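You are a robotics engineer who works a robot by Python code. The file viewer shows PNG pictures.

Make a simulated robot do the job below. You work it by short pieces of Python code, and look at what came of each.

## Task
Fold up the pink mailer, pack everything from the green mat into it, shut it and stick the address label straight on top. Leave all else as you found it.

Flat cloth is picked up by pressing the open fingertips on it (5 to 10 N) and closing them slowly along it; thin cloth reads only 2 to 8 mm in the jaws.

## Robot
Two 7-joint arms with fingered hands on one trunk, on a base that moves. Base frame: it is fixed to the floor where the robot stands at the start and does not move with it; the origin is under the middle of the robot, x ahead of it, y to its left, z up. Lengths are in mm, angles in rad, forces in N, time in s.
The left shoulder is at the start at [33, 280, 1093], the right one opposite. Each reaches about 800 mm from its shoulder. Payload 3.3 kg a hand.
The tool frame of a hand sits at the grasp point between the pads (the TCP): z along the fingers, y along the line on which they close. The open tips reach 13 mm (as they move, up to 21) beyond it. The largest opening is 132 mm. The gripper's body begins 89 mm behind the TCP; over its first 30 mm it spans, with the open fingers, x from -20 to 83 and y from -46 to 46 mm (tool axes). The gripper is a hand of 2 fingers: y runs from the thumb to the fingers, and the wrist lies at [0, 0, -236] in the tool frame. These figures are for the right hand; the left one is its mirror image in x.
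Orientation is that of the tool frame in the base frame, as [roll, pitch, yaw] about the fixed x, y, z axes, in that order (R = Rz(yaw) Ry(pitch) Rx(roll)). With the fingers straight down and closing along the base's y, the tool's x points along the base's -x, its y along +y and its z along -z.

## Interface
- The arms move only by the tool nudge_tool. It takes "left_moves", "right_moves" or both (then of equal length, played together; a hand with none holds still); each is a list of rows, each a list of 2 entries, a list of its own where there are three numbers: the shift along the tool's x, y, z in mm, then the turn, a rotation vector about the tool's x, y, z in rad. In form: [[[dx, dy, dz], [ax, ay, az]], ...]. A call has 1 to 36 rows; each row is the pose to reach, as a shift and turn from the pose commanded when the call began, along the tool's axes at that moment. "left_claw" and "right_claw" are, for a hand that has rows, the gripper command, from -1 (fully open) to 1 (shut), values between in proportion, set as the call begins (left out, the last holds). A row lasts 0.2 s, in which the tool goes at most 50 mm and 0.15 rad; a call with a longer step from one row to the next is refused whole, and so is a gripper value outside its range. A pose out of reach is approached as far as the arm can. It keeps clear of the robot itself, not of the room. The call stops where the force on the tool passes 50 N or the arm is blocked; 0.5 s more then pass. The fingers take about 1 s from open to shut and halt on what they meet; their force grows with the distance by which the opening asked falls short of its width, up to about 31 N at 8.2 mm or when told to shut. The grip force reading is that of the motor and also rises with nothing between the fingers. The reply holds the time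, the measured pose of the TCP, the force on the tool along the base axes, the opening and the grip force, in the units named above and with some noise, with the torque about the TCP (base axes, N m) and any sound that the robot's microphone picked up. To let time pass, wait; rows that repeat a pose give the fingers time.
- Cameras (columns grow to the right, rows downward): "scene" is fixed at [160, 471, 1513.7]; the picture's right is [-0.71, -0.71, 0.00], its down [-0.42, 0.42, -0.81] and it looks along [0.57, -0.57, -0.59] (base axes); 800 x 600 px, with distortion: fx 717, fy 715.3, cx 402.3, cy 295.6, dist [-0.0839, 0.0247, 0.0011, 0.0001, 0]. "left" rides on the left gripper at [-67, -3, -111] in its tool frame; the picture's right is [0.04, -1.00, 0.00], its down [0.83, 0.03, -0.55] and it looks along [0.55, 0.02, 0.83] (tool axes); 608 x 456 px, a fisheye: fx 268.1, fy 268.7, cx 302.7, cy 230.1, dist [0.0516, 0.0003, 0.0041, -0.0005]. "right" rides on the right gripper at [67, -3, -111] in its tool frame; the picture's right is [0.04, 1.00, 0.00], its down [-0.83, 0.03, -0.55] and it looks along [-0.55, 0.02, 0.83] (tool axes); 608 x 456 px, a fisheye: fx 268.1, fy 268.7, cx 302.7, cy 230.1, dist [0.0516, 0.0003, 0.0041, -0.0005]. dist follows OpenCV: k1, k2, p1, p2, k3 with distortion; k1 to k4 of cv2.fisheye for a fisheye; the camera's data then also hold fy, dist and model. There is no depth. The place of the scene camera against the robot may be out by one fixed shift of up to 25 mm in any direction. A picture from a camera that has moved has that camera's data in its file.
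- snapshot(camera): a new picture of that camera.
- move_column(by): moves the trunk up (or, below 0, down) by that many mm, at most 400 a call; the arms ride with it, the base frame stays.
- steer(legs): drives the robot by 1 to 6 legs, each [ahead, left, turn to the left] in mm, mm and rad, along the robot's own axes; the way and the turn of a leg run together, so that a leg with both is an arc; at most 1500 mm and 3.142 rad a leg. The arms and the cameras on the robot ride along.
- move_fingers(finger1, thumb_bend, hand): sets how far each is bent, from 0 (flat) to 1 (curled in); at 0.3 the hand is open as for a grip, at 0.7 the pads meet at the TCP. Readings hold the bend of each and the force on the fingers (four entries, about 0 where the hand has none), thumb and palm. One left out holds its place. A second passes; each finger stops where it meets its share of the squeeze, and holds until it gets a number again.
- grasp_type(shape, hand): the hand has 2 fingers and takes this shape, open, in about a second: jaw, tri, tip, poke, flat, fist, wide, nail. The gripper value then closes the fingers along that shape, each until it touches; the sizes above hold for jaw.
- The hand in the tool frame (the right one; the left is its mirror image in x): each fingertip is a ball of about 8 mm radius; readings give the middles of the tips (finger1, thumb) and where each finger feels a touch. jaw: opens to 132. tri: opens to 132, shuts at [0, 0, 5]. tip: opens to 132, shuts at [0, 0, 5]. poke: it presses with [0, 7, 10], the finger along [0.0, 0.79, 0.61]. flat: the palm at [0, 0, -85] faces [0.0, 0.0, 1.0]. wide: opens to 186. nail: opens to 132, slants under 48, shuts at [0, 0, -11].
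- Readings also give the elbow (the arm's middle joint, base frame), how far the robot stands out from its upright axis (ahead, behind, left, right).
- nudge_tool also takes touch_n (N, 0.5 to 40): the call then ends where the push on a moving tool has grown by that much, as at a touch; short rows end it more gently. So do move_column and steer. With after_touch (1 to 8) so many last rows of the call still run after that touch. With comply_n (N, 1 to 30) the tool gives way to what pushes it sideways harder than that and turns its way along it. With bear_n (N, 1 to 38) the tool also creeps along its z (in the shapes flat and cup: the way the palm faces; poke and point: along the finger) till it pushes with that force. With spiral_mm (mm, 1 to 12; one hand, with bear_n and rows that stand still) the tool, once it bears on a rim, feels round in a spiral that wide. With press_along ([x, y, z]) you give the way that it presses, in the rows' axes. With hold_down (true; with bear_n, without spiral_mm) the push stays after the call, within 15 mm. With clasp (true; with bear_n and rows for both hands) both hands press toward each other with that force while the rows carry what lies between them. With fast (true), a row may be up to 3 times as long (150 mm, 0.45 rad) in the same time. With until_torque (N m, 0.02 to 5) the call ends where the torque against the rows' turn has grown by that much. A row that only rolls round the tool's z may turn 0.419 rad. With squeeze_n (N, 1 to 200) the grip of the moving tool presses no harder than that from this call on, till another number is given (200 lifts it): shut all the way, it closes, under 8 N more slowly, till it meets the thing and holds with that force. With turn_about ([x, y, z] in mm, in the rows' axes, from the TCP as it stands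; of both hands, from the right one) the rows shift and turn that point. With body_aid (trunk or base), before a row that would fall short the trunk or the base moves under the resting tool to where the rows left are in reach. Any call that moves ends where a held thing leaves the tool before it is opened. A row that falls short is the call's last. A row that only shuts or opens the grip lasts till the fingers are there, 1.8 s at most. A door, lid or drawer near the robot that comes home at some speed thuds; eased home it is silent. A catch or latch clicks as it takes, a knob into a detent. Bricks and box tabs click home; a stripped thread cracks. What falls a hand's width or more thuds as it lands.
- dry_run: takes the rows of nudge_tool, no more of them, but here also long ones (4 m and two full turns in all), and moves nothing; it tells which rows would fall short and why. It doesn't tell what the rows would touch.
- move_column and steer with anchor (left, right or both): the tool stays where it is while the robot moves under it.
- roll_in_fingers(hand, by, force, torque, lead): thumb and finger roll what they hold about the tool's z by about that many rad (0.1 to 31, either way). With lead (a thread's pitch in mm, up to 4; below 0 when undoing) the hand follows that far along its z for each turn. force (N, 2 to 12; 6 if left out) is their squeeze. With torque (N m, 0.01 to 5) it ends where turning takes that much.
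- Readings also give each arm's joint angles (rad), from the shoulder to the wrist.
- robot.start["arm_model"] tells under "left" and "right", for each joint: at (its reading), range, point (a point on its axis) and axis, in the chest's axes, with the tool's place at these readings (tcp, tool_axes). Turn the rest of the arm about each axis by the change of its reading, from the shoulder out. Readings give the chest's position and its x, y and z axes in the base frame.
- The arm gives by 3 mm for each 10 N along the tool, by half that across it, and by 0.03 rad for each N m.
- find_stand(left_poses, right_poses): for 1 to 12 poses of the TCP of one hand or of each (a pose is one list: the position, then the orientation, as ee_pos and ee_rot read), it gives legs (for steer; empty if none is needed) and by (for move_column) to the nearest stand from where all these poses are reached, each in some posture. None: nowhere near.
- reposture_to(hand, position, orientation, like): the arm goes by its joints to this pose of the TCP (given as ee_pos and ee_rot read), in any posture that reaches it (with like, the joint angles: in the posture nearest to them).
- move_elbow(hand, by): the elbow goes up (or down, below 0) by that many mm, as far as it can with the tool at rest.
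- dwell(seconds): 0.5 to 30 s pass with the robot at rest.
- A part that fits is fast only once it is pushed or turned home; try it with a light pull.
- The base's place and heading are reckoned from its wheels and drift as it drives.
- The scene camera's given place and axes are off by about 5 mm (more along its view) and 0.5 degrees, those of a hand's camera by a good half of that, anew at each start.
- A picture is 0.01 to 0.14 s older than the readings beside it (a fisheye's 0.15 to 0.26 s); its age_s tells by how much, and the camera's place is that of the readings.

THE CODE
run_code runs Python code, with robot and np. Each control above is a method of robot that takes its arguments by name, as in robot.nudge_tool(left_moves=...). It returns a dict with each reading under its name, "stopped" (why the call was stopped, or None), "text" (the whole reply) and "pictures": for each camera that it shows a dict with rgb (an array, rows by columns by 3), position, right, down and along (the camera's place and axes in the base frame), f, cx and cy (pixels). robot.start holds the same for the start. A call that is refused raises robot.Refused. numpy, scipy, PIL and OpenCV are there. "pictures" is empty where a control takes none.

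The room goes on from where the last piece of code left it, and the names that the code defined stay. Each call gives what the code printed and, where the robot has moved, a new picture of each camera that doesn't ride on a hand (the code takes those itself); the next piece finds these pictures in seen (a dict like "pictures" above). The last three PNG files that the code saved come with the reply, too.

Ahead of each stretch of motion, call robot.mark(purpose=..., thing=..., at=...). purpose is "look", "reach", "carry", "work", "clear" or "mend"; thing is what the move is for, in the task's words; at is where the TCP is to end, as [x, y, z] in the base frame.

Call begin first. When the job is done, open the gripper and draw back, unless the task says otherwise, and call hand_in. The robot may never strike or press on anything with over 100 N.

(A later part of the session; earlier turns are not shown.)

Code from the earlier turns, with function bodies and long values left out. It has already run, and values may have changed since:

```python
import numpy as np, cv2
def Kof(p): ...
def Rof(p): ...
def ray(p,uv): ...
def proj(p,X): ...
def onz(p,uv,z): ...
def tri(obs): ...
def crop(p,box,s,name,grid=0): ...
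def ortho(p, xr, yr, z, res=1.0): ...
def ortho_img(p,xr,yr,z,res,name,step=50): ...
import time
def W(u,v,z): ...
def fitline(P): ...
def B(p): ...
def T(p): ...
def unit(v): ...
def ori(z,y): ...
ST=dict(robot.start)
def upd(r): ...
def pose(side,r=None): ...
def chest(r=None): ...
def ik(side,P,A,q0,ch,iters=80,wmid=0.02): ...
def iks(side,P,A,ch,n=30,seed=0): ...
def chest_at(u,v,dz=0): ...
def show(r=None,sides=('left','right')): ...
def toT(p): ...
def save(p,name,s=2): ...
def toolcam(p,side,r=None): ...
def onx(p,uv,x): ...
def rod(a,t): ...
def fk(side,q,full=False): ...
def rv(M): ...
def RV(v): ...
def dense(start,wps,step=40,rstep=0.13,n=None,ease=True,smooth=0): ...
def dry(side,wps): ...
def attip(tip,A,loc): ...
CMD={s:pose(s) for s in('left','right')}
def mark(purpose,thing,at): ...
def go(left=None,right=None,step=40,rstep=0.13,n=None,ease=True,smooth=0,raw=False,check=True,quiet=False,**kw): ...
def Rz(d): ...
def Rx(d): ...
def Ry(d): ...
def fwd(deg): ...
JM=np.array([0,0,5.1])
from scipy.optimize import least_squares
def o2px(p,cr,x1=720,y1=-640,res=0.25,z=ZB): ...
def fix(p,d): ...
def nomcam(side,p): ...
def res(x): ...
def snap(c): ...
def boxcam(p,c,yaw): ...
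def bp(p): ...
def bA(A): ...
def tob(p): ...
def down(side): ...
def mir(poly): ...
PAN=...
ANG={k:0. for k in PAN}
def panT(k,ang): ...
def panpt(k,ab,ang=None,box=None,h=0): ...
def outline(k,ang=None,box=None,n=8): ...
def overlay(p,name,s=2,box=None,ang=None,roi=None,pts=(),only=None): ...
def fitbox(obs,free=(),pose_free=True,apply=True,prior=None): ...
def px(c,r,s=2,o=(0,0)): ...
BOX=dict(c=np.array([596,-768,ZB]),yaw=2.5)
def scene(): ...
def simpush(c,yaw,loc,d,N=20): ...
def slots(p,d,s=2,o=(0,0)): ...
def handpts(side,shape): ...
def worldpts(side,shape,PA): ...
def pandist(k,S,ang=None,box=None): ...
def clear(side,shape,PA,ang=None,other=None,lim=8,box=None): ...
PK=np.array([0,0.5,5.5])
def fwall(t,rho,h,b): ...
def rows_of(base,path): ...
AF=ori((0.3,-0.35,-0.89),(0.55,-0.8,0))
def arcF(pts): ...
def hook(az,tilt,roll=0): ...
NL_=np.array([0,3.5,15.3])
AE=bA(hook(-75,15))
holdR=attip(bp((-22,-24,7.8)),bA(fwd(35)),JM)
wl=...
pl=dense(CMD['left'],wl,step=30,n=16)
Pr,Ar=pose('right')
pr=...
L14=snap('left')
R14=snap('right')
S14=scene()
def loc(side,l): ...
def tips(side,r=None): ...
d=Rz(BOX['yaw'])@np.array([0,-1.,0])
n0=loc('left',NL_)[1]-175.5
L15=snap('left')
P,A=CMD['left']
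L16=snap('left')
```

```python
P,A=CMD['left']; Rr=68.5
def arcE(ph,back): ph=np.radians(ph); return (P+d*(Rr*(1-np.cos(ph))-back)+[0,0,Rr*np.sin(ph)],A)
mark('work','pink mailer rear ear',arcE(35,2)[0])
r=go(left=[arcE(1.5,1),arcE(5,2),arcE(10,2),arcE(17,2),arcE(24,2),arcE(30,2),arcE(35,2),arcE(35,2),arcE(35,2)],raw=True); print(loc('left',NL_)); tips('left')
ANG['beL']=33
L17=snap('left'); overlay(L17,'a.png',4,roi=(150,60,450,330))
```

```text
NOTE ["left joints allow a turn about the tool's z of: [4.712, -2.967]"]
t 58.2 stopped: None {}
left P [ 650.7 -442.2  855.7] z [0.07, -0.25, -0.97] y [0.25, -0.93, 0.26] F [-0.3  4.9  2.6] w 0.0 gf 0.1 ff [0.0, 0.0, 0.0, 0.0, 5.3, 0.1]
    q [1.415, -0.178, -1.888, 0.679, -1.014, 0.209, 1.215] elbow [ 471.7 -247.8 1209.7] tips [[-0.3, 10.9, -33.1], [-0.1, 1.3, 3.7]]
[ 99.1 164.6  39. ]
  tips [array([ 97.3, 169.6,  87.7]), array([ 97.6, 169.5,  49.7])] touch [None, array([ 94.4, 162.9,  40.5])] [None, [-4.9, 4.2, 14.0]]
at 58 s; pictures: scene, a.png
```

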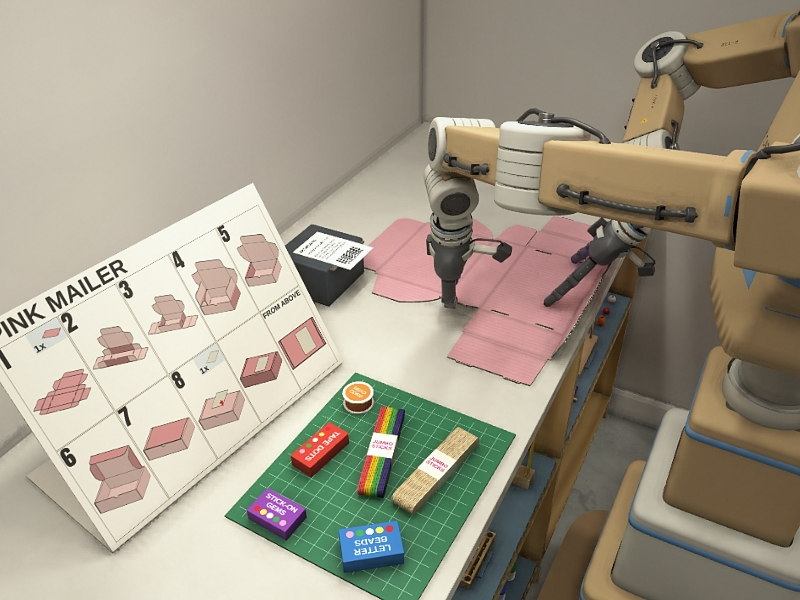

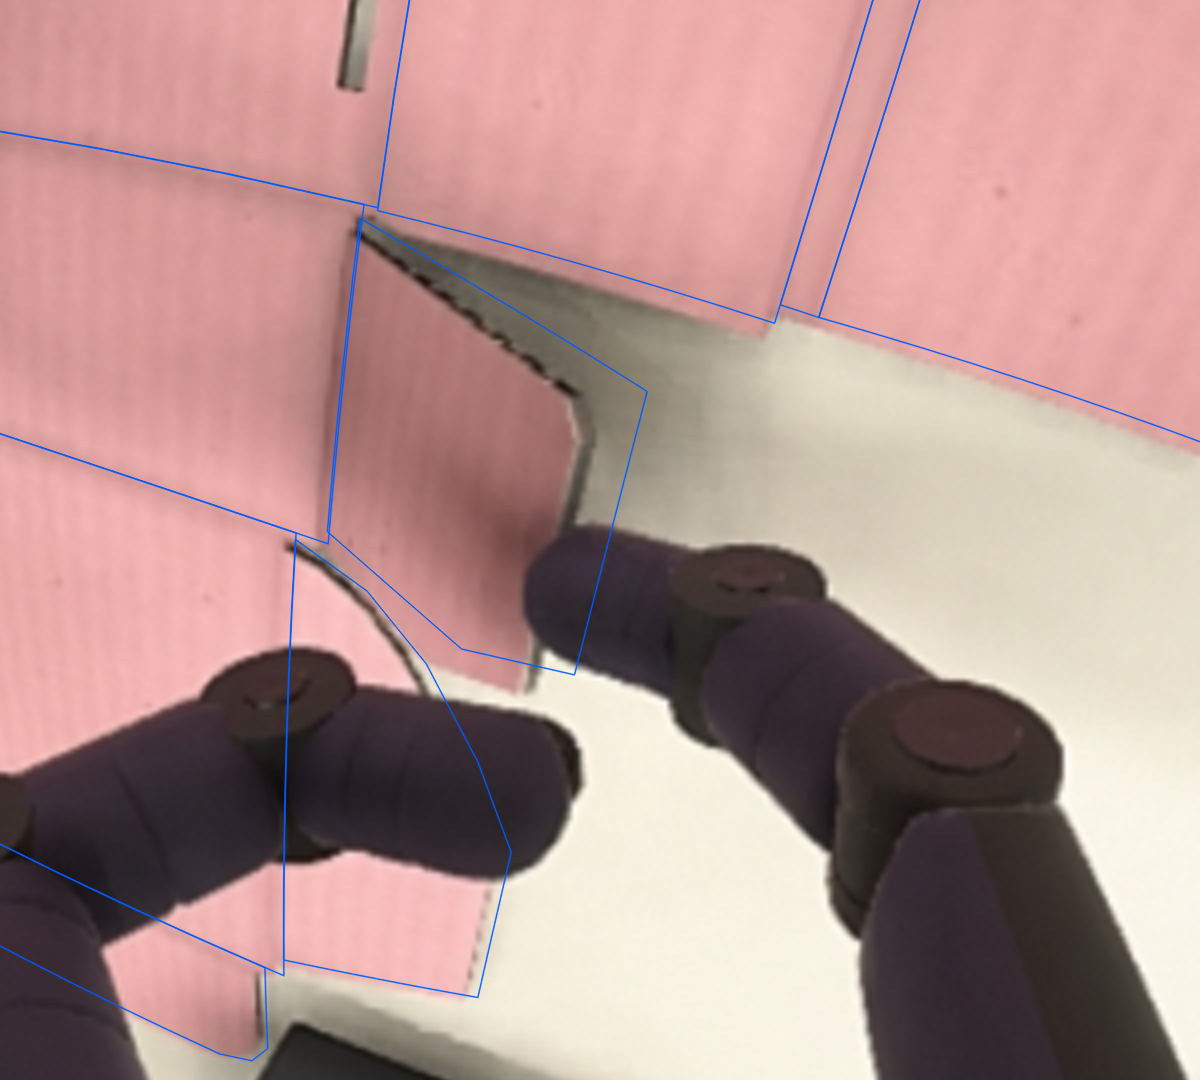

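```python
from scipy.optimize import minimize
HL={'front':218,'back':218,'lid':204,'tuck':192}
for s_ in 'LR': HL.update({'fe'+s_:60,'be'+s_:60,'out'+s_:147,'top'+s_:142,'in'+s_:142,'dust'+s_:134})
def hull(poly):
    h=cv2.convexHull(np.array(poly,np.float32)).reshape(-1,2).astype(float); return h
HU={k:hull(PAN[k][2]) for k in PAN}
def cen(poly):
    m=cv2.moments(np.array(poly,np.float32)); return m['m00'],np.array([m['m10']/m['m00'],m['m01']/m['m00'],0])
MASS={k:cen(PAN[k][2]) for k in PAN}
def poly_d(h,X):
    a=h[None]; b=np.roll(h,-1,0)[None]; p=X[:,None,:2]; e=b-a
    t=np.clip(((p-a)*e).sum(2)/(e*e).sum(2),0,1); dd=np.linalg.norm(p-a-t[...,None]*e,axis=2).min(1)
    cr=e[...,0]*(p-a)[...,1]-e[...,1]*(p-a)[...,0]; ins=(cr>=0).all(1)|(cr<=0).all(1)
    return np.where(ins,0,dd)
def allT(ang):
    out={}
    for k,(par,h,_) in PAN.items():
        if par is None: out[k]=(np.eye(3),np.zeros(3)); continue
        Rp,tp=out[par]; p=np.r_[h[0],-0.95]; Ri=rod(np.r_[h[1],0.],np.radians(ang.get(k,0))); out[k]=(Rp@Ri,tp+Rp@(p-Ri@p))
    return out
def sd(k,Tk,S):
    X=(S[:,:3]-Tk[1])@Tk[0]; return np.hypot(poly_d(HU[k],X),np.abs(X[:,2]+.95))-.95-S[:,3]
def edgepts(k,step=6):
    h=HU[k]; q=np.concatenate([np.linspace(a,b,max(1,int(np.linalg.norm(b-a)/step)),endpoint=False) for a,b in zip(h,np.roll(h,-1,0))]); return np.c_[q,np.full(len(q),-.95)]
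EP={k:edgepts(k) for k in PAN}
def desc(k): return [k]+[c for j in PAN if PAN[j][0]==k for c in desc(j)]
def sim(frames,free,ang0,mx0,pairs=(),sub=3.0,verbose=True,kp=3.0):
    "frames: list of lists of (side,shape,(P,A)); quasi-static, frictionless"
    ang=dict(ang0); mx=dict(mx0); moved=sorted({c for k in free for c in desc(k)}); log=[]
    def pts(fr):
        S=[];nm=[]
        for side,shape,PA in fr:
            for n,v in worldpts(side,shape,PA).items():
                S.append(np.c_[(v[:,:3]-BOX['c'])@Rz(BOX['yaw']),v[:,3]]); nm+=[side[0]+n]*len(v)
        return np.concatenate(S),nm
    prev=None
    for fr in frames:
        S1,nm=pts(fr); n=1 if prev is None else max(1,int(np.ceil(np.linalg.norm((S1-prev)[:56,:3],axis=1).max()/sub)))
        for j in range(1,n+1):
            S=S1 if prev is None else prev+(S1-prev)*j/n
            Ts=allT(ang); near={k:S[sd(k,Ts[k],S)<25] for k in moved}; xp=np.array([ang.get(k,0.) for k in free],float)
            def f(x):
                an=dict(ang); an.update(zip(free,x)); Ts=allT(an)
                r=[[np.sqrt(0.69*HL[k])*np.radians(an[k]-0.47*max(mx.get(k,0),0)) for k in free]]
                r.append([np.sqrt(2*(500+sum(MASS[k][0]*0.45e-6*9.81*(Ts[k][0]@MASS[k][1]+Ts[k][1])[2] for k in moved)))])
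                for k in moved:
                    if len(near[k]): r.append(np.sqrt(kp)*np.minimum(sd(k,Ts[k],near[k]),0))
                    r.append(np.sqrt(kp)*np.minimum((np.c_[HU[k],np.zeros(len(HU[k]))]@Ts[k][0].T+Ts[k][1])[:,2]+0.2+1.9*(1-abs(Ts[k][0][2,2])),0))
                for a_,b_ in pairs:
                    E=EP[a_]@Ts[a_][0].T+Ts[a_][1]; r.append(np.sqrt(kp)*np.minimum(sd(b_,Ts[b_],np.c_[E,np.full(len(E),1.2)]),0))
                return np.concatenate(r)
            st=sub*1.6
            s=least_squares(f,xp,bounds=(xp-st,xp+st),max_nfev=25,x_scale=1.0); ang.update(zip(free,s.x))
            for k in free: mx[k]=max(mx.get(k,0),ang[k])
        prev=S1; Ts=allT(ang); con={}
        for k in PAN:
            dd=sd(k,Ts[k],S1)
            for i in np.where(dd<0)[0]: con[nm[i]+'-'+k]=round(con.get(nm[i]+'-'+k,0)-kp*float(dd[i]),1)
        for a_,b_ in pairs:
            E=EP[a_]@Ts[a_][0].T+Ts[a_][1]; fz=-kp*np.minimum(sd(b_,Ts[b_],np.c_[E,np.full(len(E),1.2)]),0).sum()
            if fz>0.05: con[a_+'/'+b_]=round(float(fz),1)
        zt=(S1[:,2]-S1[:,3])[[x[0]==fr[0][0][0] for x in nm]].min()
        log.append((dict(ang),con))
        if verbose: print({k:round(ang[k]) for k in free},con,'low',round(zt,1))
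    return ang,mx,log
def bwall(t,rho,h,b):
    t=np.radians(t); return bp((73.5+rho*np.cos(t)+h*np.sin(t),b,-1+rho*np.sin(t)-h*np.cos(t)))
fitbox(slots(L17,dict(LBf=(350,90)),4,(150,60))+[(L17,'outL',(74,177),px(765,338,4,(150,60))),(L17,'dustL',(256,157),px(468,995,4,(150,60))),(L17,'dustL',(140,102),px(287,546,4,(150,60))),(L17,'beL',(120,178),px(523,695,4,(150,60)))],free=['beL'])
MX={'front':140,'beL':ANG['beL']}
plan=[(bp((112,186,8)),hook(-78,28)),(bp((112,165,7.5)),hook(-78,28)),(bp((114,150,10)),hook(-78,42)),(bp((116,130,13)),hook(-78,55)),(bp((118,112,15)),hook(-78,60)),(bp((120,100,16)),hook(-78,62)),
 (bwall(35,47,8.5,97),hook(-78,62,15)),(bwall(55,47,8.5,97),hook(-78,62,35)),(bwall(75,47,8.5,97),hook(-78,60,50)),(bwall(95,47,8.5,97),hook(-78,58,65)),(bwall(115,47,9,97),hook(-78,55,80)),(bwall(135,47,9.5,97),hook(-78,50,95))]
def hook2(az,tilt,roll=0):
    A=hook(az,tilt); return A@Rz(roll)
for sg in(1,):
    print(np.round(hook2(-78,60,60*sg).T,2).tolist())
```

```text
fit [ 554.3 -614.3  802.8] -0.6 {'beL': np.float64(38.5)} res [ 1.2  0.5 -0.9 -0.8 -0.2  0.9 -0.  -0.3  0.   0. ]
[[0.58, -0.32, 0.75], [-0.8, -0.42, 0.43], [0.18, -0.85, -0.5]]
at 58 s; pictures: none, as the robot has not moved
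```

```python
def planB(az=-78):
    return [(bp((110,188,8)),hook2(az,28)),(bp((112,165,7.5)),hook2(az,28)),(bp((114,150,10)),hook2(az,42)),(bp((116,130,13)),hook2(az,55)),(bp((118,112,15)),hook2(az,60)),(bp((120,100,16)),hook2(az,62)),
 (bwall(40,47,8.5,97),hook2(az,62,15)),(bwall(57,47,8.5,97),hook2(az,62,35)),(bwall(75,47,8.5,97),hook2(az,60,50)),(bwall(95,47,8.5,97),hook2(az,58,65)),(bwall(115,47,9,97),hook2(az,55,80)),(bwall(135,47,9.5,97),hook2(az,50,95))]
w=[attip(t,bA(A),PK) for t,A in planB()]
t0=time.time()
an,mx,log=sim([[('left','poke',p),('right','open',pose('right'))] for p in w],['back','beL','lid','dustL'],{'front':66,'beL':18},MX,pairs=[('beL','outL')])
print(time.time()-t0)
print(dry('left',w))
```

```text
{'back': 0, 'beL': 17, 'lid': 0, 'dustL': 0} {} low 0.7
{'back': 0, 'beL': 18, 'lid': 0, 'dustL': 0} {'lth-beL': 0.0} low 0.2
{'back': 0, 'beL': 26, 'lid': 0, 'dustL': 0} {'lth-beL': 0.2} low 1.0
{'back': 15, 'beL': 28, 'lid': -9, 'dustL': 0} {'lth-beL': 2.2, 'lf1-beL': 0.7} low -1.1
{'back': 29, 'beL': 18, 'lid': -8, 'dustL': 0} {'lth-back': 0.9, 'lth-beL': 0.9} low -1.0
{'back': 29, 'beL': 17, 'lid': -8, 'dustL': 0} {'lth-back': 1.6} low -0.8
{'back': 39, 'beL': 18, 'lid': -7, 'dustL': 0} {'lth-back': 1.9} low 6.4
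{'back': 56, 'beL': 18, 'lid': -5, 'dustL': 0} {'lth-back': 2.2} low 19.6
{'back': 74, 'beL': 18, 'lid': -3, 'dustL': 0} {'lth-back': 2.5} low 31.3
{'back': 93, 'beL': 12, 'lid': 1, 'dustL': 0} {'lth-back': 3.9, 'beL/outL': 4.6} low 34.9
{'back': 112, 'beL': 1, 'lid': -2, 'dustL': -19} {'lth-back': 5.2, 'lf1-dustL': 1.5, 'beL/outL': 0.6} low 37.2
{'back': 131, 'beL': -1, 'lid': -3, 'dustL': -39} {'lth-back': 6.9, 'lf1-dustL': 2.9, 'beL/outL': 1.6} low 31.7
10.776494026184082
left hand would fall short: row 6 (row 6: the arm is stretched; short by 6.0 mm and 0.017 rad; another posture of the arm reaches the last pose; with body_aid the robot looks for a place from which the rows are in reach)
left fingertips at the last pose, as now bent (base frame): [[706.0, -298.0, 864.0], [730.0, -319.0, 840.0]]
at 59 s; pictures: scene
```

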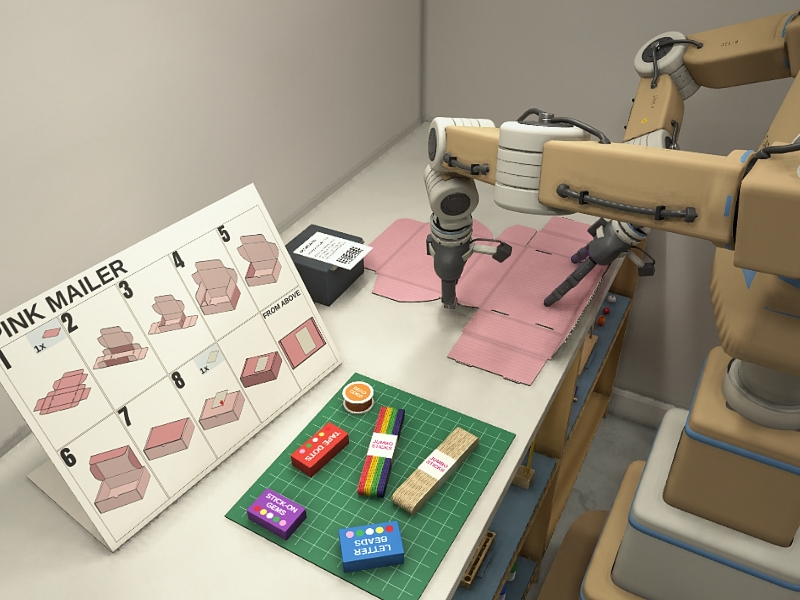

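```python
def planB():
    return [(bp((106,188,9)),hook2(-72,27)),(bp((109,165,8.5)),hook2(-72,28)),(bp((111,150,11.5)),hook2(-70,42)),(bp((113,130,15)),hook2(-69,55)),(bp((115,112,17)),hook2(-68,60)),(bwall(32,44,8.5,98),hook2(-68,62,8)),
 (bwall(43,45,8.5,96),hook2(-70,62,20)),(bwall(57,45,8.5,96),hook2(-72,62,38)),(bwall(75,45,8.5,96),hook2(-76,62,58)),(bwall(95,45,8.5,96),hook2(-78,62,80)),(bwall(115,45,9,96),hook2(-76,62,100)),(bwall(135,45,9.5,96),hook2(-70,62,120))]
w=[attip(t,bA(A),PK) for t,A in planB()]
an,mx,log=sim([[('left','poke',p),('right','open',pose('right'))] for p in w],['back','beL','lid','dustL'],{'front':66,'beL':18},MX,pairs=[('beL','outL')])
print(dry('left',w))
print([clear('left','poke',p,l[0],('right','open',pose('right')),lim=4) for p,l in zip(w,log)][-4:])
```

```text
{'back': 0, 'beL': 17, 'lid': 0, 'dustL': 0} {} low 1.7
{'back': 0, 'beL': 18, 'lid': 0, 'dustL': 0} {'lth-beL': 0.0} low 1.2
{'back': 0, 'beL': 28, 'lid': 0, 'dustL': 0} {'lth-beL': 0.2} low 2.5
{'back': 17, 'beL': 30, 'lid': -9, 'dustL': 0} {'lth-beL': 2.5, 'lf1-beL': 0.7} low 0.9
{'back': 33, 'beL': 20, 'lid': -8, 'dustL': 0} {'lth-back': 1.0, 'lth-beL': 1.0} low 1.0
{'back': 31, 'beL': 23, 'lid': -8, 'dustL': 0} {'lth-back': 1.7, 'lth-beL': 0.1} low -1.5
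{'back': 42, 'beL': 21, 'lid': -7, 'dustL': 0} {'lth-back': 2.1, 'lth-beL': 0.0} low 7.6
{'back': 56, 'beL': 18, 'lid': -5, 'dustL': 0} {'lth-back': 2.2} low 18.4
{'back': 74, 'beL': 18, 'lid': -3, 'dustL': 0} {'lth-back': 2.6} low 22.1
{'back': 93, 'beL': 6, 'lid': 1, 'dustL': 0} {'lth-back': 3.5, 'lf1-beL': 0.5, 'beL/outL': 0.2} low 18.6
{'back': 112, 'beL': -2, 'lid': 8, 'dustL': 0} {'lth-back': 4.2, 'lf1-beL': 1.4} low 18.7
{'back': 131, 'beL': -1, 'lid': 0, 'dustL': -2} {'lth-back': 4.8, 'rwrist-tuck': 0.1, 'lf1-beL': 0.3, 'lf1-dustL': 0.3, 'beL/outL': 1.7} low 21.4
every row is in reach
left fingertips at the last pose, as now bent (base frame): [[702.0, -296.0, 852.0], [731.0, -319.0, 839.0]]
[{'th-back': -1.0, 'th-beL': 3.2, 'f1-beL': 1.1}, {'th-back': -1.3, 'f1-beL': 0.0}, {'th-back': -1.6, 'f1-beL': -0.1, 'f1-dustL': 2.5}, {'th-back': -1.8, 'f1-beL': 0.7, 'f1-dustL': 0.6}]
at 59 s; pictures: scene
```

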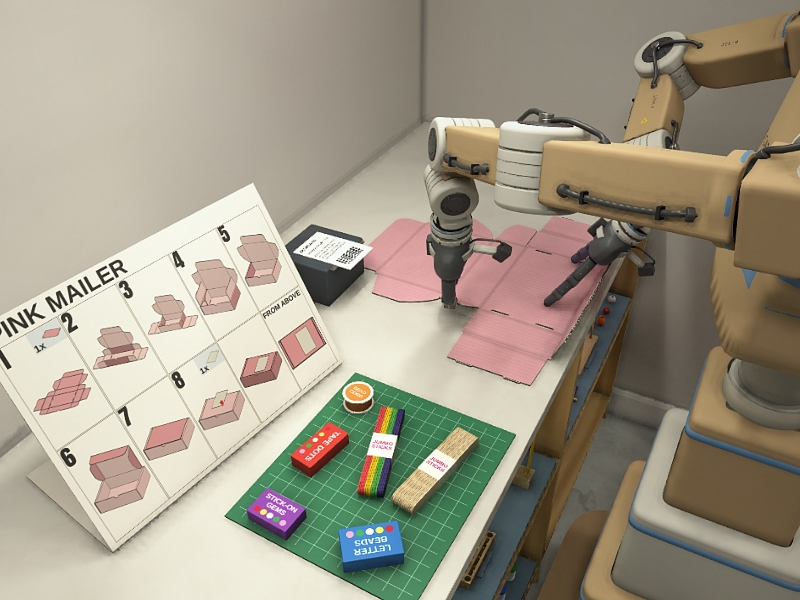

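```python
P,A=CMD['left']
w=[attip(t,bA(A_),PK) for t,A_ in planB()]
mark('reach','pink mailer rear wall',w[0][0])
r=go(left=[(P-d*9+[0,0,-3],A),attip(bp((104,190,24)),bA(hook2(-73,22)),PK),attip(bp((106,188,10)),w[0][1],PK)],step=12); tips('left')
ANG['beL']=18
L18=snap('left'); overlay(L18,'a.png',4,roi=(150,60,450,330))
```

```text
NOTE ["left joints allow a turn about the tool's z of: [4.712, -3.316]"]
t 60.6 stopped: None {}
left P [ 659.4 -427.8  816.9] z [0.13, -0.44, -0.89] y [0.26, -0.85, 0.46] F [-0.   0.2 -0.2] w 0.0 gf 0.1 ff [0.1, 0.0, 0.0, 0.0, 0.0, 0.1]
    q [1.269, 0.075, -1.789, 0.89, -0.759, 0.106, 1.136] elbow [ 473.9 -178.7 1171.8] tips [[-0.3, 10.9, -33.1], [0.6, 0.1, 3.7]]
  tips [array([101.3, 192.6,  48.5]), array([104.3, 186. ,  10.8])] touch [None, array([101.5, 176.4,   3.6])] [None, [-4.9, 4.2, 14.0]]
at 61 s; pictures: scene, a.png
```

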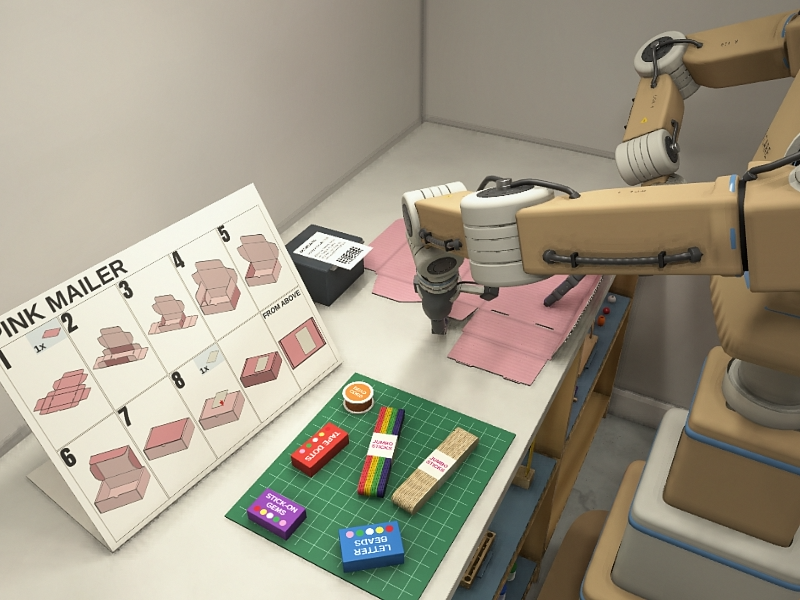

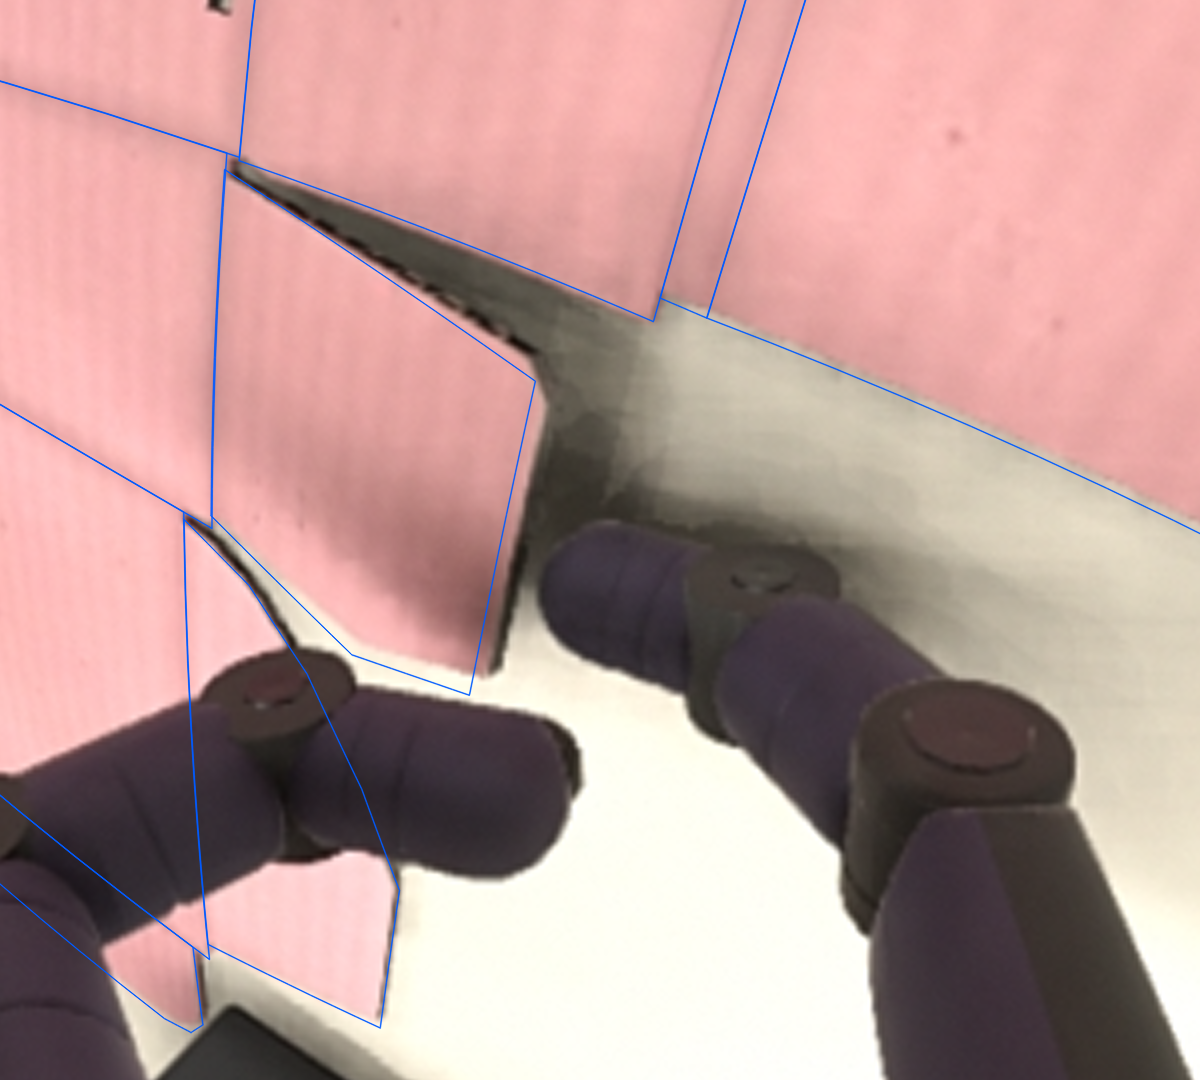

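```python
fitbox([(L18,'beL',(120,178),px(487,675,4,(150,60)))],free=['beL'],pose_free=False)
pl=[(bp((107,180,7)),hook2(-72,27)),(bp((109,165,7)),hook2(-72,28)),(bp((111,150,10.5)),hook2(-70,42)),(bp((113,130,14.5)),hook2(-69,55)),(bp((115,112,17)),hook2(-68,60)),(bwall(35,44,8.5,98),hook2(-68,62,8)),(bwall(45,45,8.5,96),hook2(-70,62,20))]
w=[attip(t,bA(A_),PK) for t,A_ in pl]
mark('work','pink mailer rear wall',w[-1][0])
r=go(left=w,step=8,rstep=0.09); tips('left'); show(sides=['right'])
ANG.update(back=44,beL=20,lid=-7)
L19=snap('left'); overlay(L19,'a.png'); S19=scene(); overlay(S19,'b.png',3,roi=(330,100,680,400))
```

```text
fit [ 554.3 -614.3  802.8] -0.6 {'beL': np.float64(14.9)} res [1.2 2.3]
NOTE ["left joints allow a turn about the tool's z of: [4.363, -3.84]"]
t 64.3 stopped: None {}
left P [ 671.6 -506.2  828.8] z [0.31, -0.82, -0.48] y [-0.17, -0.54, 0.82] F [ 8.9 15.8 -2.1] w 0.0 gf 0.1 ff [8.7, 0.0, 0.0, 0.1, 22.1, 0.0]
    q [0.974, 0.134, -1.719, 0.857, -0.079, 0.278, 0.674] elbow [ 433.4 -159.2 1093.8] tips [[0.0, 11.8, -32.6], [0.0, -7.3, 6.7]]
  tips [array([103.8, 129.4,  51.3]), array([119.6, 107.7,  16.8])] touch [array([111. , 131. ,  43.6]), array([118.7, 104.5,  20.8])] [[4.6, 3.4, -27.9], [-0.2, -2.1, 7.1]]
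t 64.3 stopped: None {}
right P [ 522.3 -643.5  813.2] z [0.57, -0.01, -0.82] y [0.04, 1.0, 0.01] F [-11.8 -10.1  20.9] w 131.9 gf 0.0 ff [11.8, 0.0, 0.0, 0.1, 30.8, 0.0]
    q [1.18, 0.422, -2.005, 2.019, -1.168, -1.197, 1.587] elbow [ 441.  -825.7 1146.7] tips [[0.5, 77.1, 3.0], [-0.1, -79.2, 3.1]]
at 64 s; pictures: scene, a.png, b.png
```

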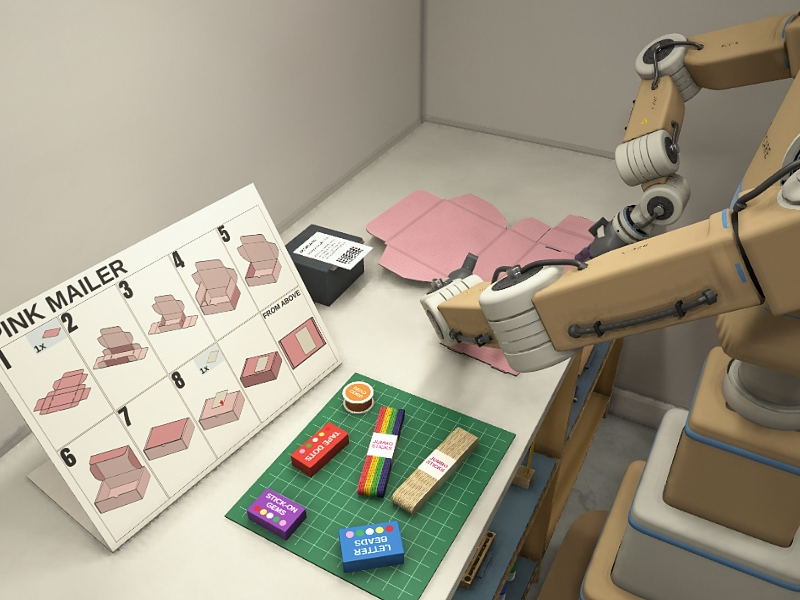

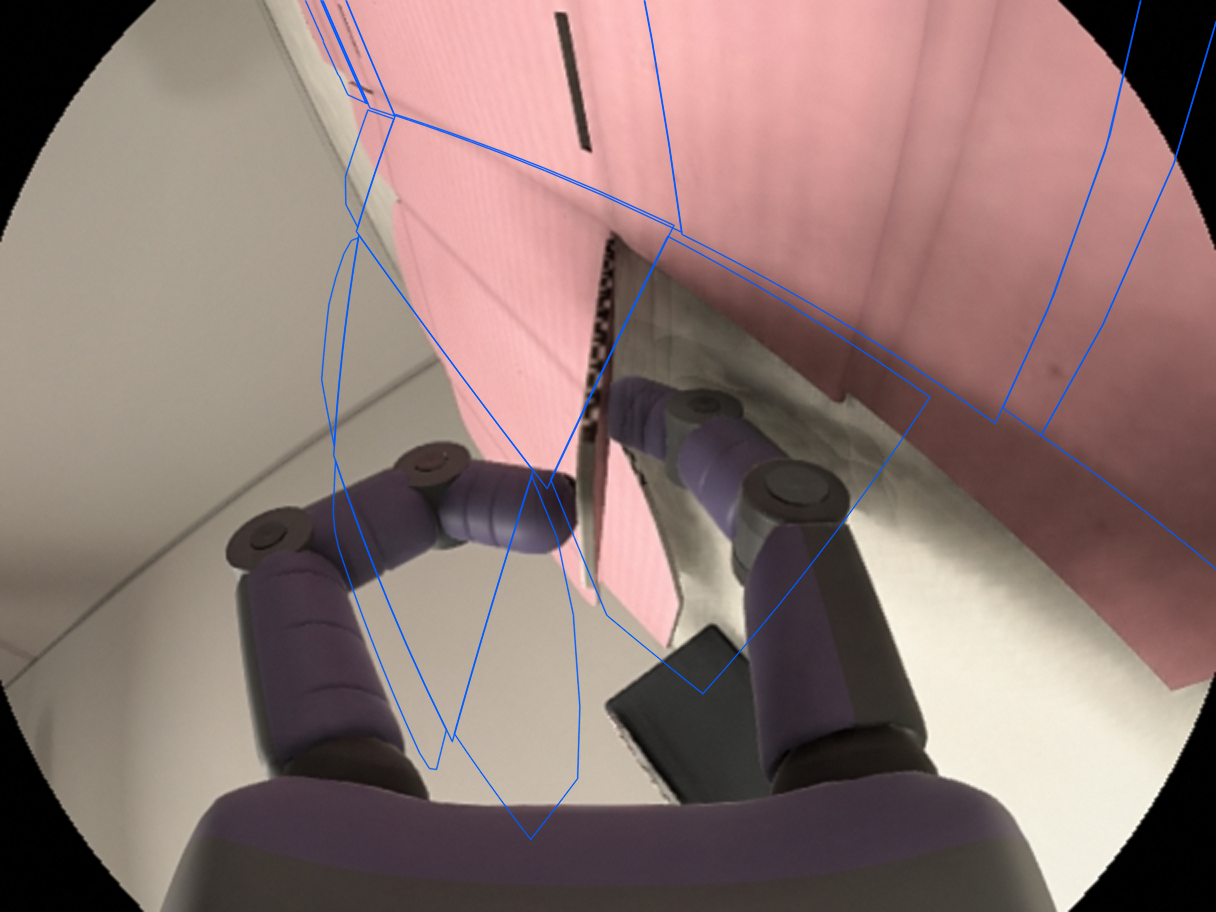

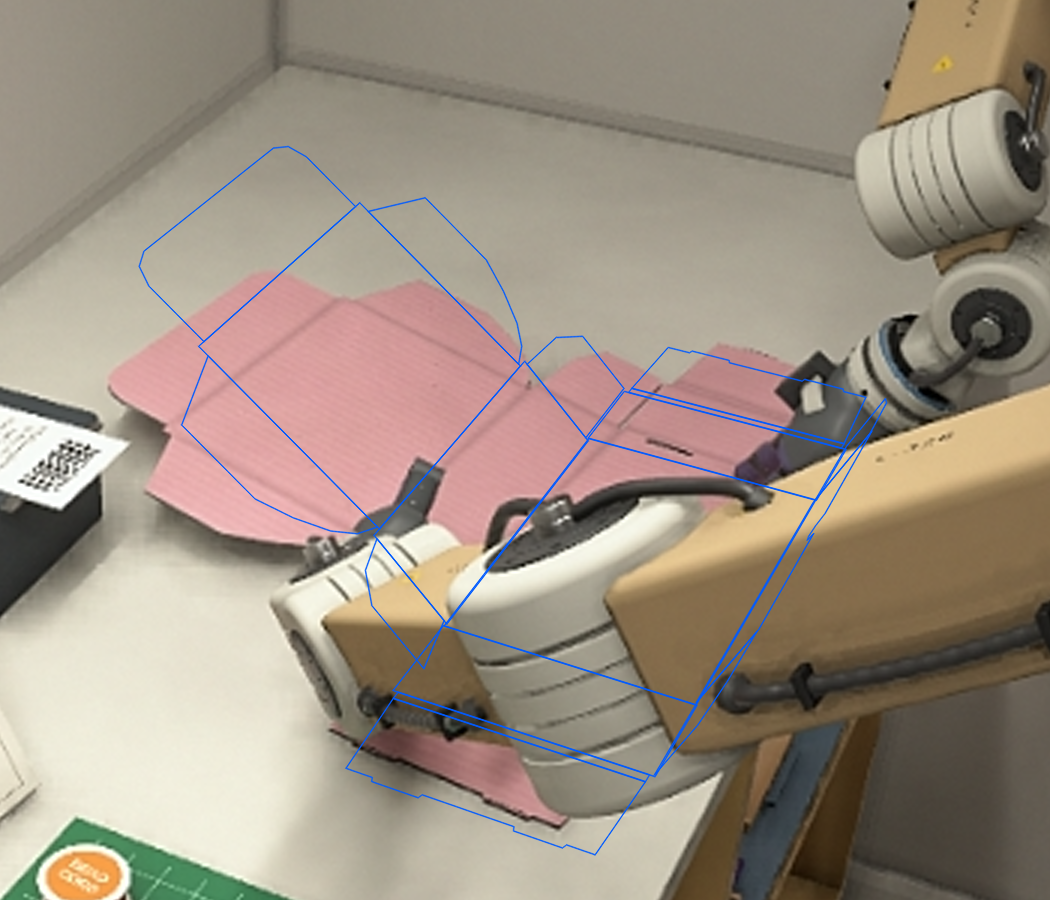

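```python
o=(330,100)
ANG.update(back=18,beL=45,lid=-5)
fitbox(slots(L19,dict(LBn=(562,13),LBf=(587,151)))+[(L19,'outL',(74,177),px(843,402)),(L19,'inL',(68,246),px(1172,690)),(L19,'dustL',(256,157),px(668,648)),(L19,'beL',(120,178),px(590,585))]+slots(S19,dict(RBf=(648,441),RBn=(692,453)),3,o)+[(S19,'dustL',(256,157),px(147,490,3,o)),(S19,'dustR',(256,-157),px(420,280,3,o)),(S19,'inL',(68,246),px(331,731,3,o)),(S19,'inL',(-68,246),px(563,827,3,o)),(S19,'back',(138.5,-105),px(530,386,3,o))],free=['back','beL','lid'])
overlay(L19,'a.png'); overlay(S19,'b.png',3,roi=(330,100,680,400)); R19=snap('right'); overlay(R19,'c.png'); tips('left'); tips('right')
```

```text
fit [ 551.3 -630.4  802.8] -6.68 {'back': np.float64(9.2), 'beL': np.float64(39.0), 'lid': np.float64(1.0)} res [ 2.   0.4  2.2 -0.8 -1.1 -1.6  0.3 -1.3  0.1  0.5 -0.   0.6 -0.1 -0.4 -0.3  0.5 -1.   0.1 -0.1  0.1 -1.2 -1.3 -1.8 -0.3  0.4  0.6]
  tips [array([ 90.6, 156. ,  51.3]), array([108.6, 136.1,  16.8])] touch [array([ 97.6, 158.4,  43.6]), array([108. , 132.8,  20.8])] [[4.6, 3.4, -27.9], [-0.2, -2.1, 7.1]]
  tips [array([-32.3,  60.5,   8.3]), array([-19. , -95.2,   7.3])] touch [array([-33. ,  66.8,   0. ]), array([ -19.8, -102.1,    0.9])] [[5.4, 83.4, 9.7], [4.6, -86.1, 7.6]]
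at 64 s; pictures: a.png, b.png, c.png
```

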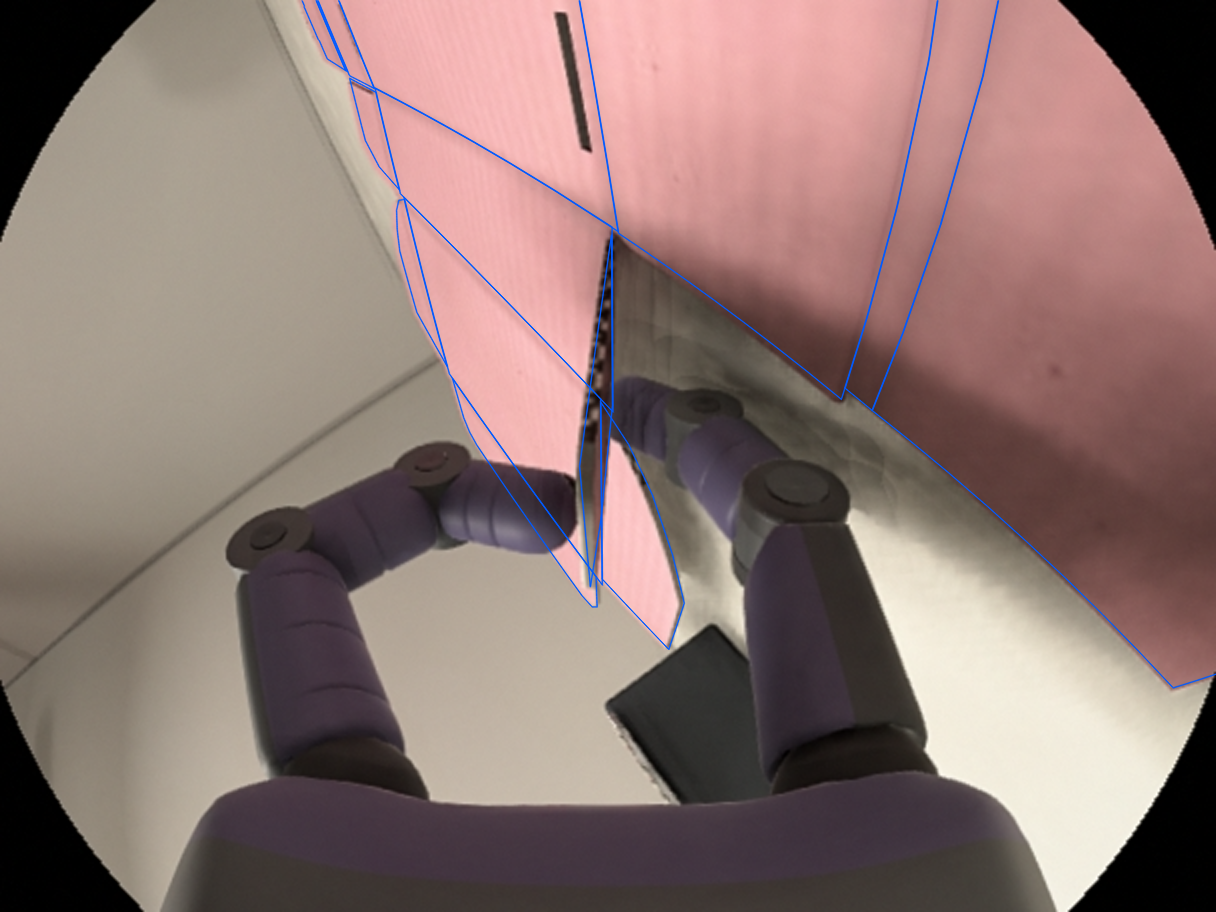

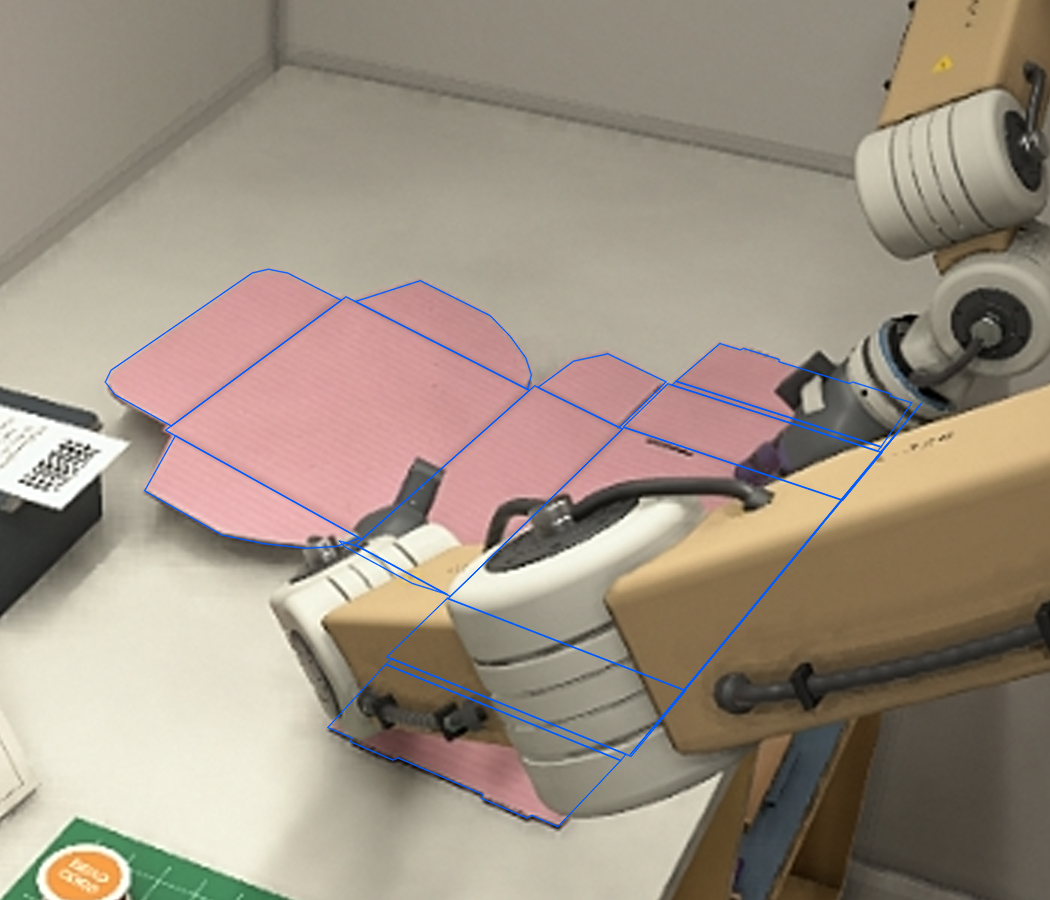

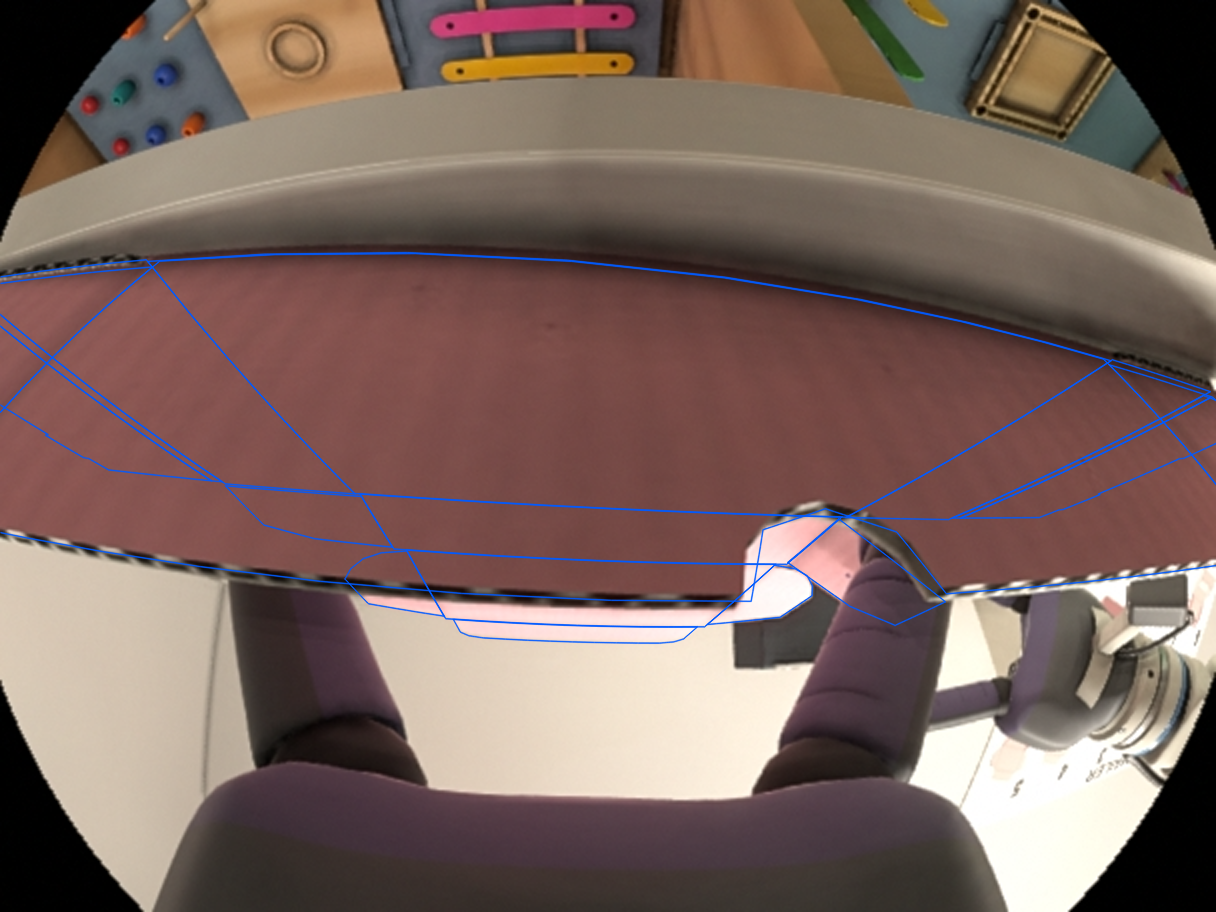

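```python
print('last target',w[-1][0],'cmd',CMD['left'][0],'meas',pose('left')[0])
P,A=CMD['left']; dv_=unit([8.9,15.8,2])
mark('mend','pink mailer rear wall',P+dv_*10)
r=go(left=[(P+dv_*x,A) for x in(3,7,10,10,10)],raw=True,check=False); tips('left'); show(sides=['right']); print(CMD['left'][0])
L20=snap('left'); overlay(L20,'a.png')
```

```text
last target [ 665.1 -514.6  829.8] cmd [ 670.7 -509.7  828.5] meas [ 671.6 -506.2  828.8]
NOTE ["left joints allow a turn about the tool's z of: [4.363, -4.014]"]
t 66.0 stopped: None {}
left P [ 672.8 -500.1  828.6] z [0.31, -0.83, -0.47] y [-0.17, -0.54, 0.83] F [ 7.7 10.5 -5.5] w 0.0 gf 0.1 ff [8.3, 0.0, 0.0, 0.0, 19.2, 0.0]
    q [0.974, 0.141, -1.716, 0.841, -0.08, 0.305, 0.672] elbow [ 435.9 -156.4 1098.4] tips [[0.2, 9.8, -35.6], [0.6, 1.9, 4.1]]
  tips [array([ 90.4, 166.1,  50.8]), array([107.5, 139.4,  25.6])] touch [array([ 97.2, 169.5,  44. ]), array([106. , 137.7,  30.1])] [[5.3, 1.6, -32.4], [0.1, 6.7, 2.7]]
t 66.0 stopped: None {}
right P [ 524.  -646.5  817. ] z [0.57, -0.02, -0.82] y [0.03, 1.0, -0.0] F [-13.9  -9.1  18.9] w 131.9 gf 0.1 ff [9.3, 0.0, 0.0, 0.0, 36.2, 0.0]
    q [1.173, 0.414, -1.972, 2.021, -1.262, -1.189, 1.644] elbow [ 439.9 -826.5 1148.2] tips [[0.2, 77.9, 3.9], [-0.1, -77.1, 3.8]]
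[ 675.6 -501.1  829.6]
at 66 s; pictures: scene, a.png
```

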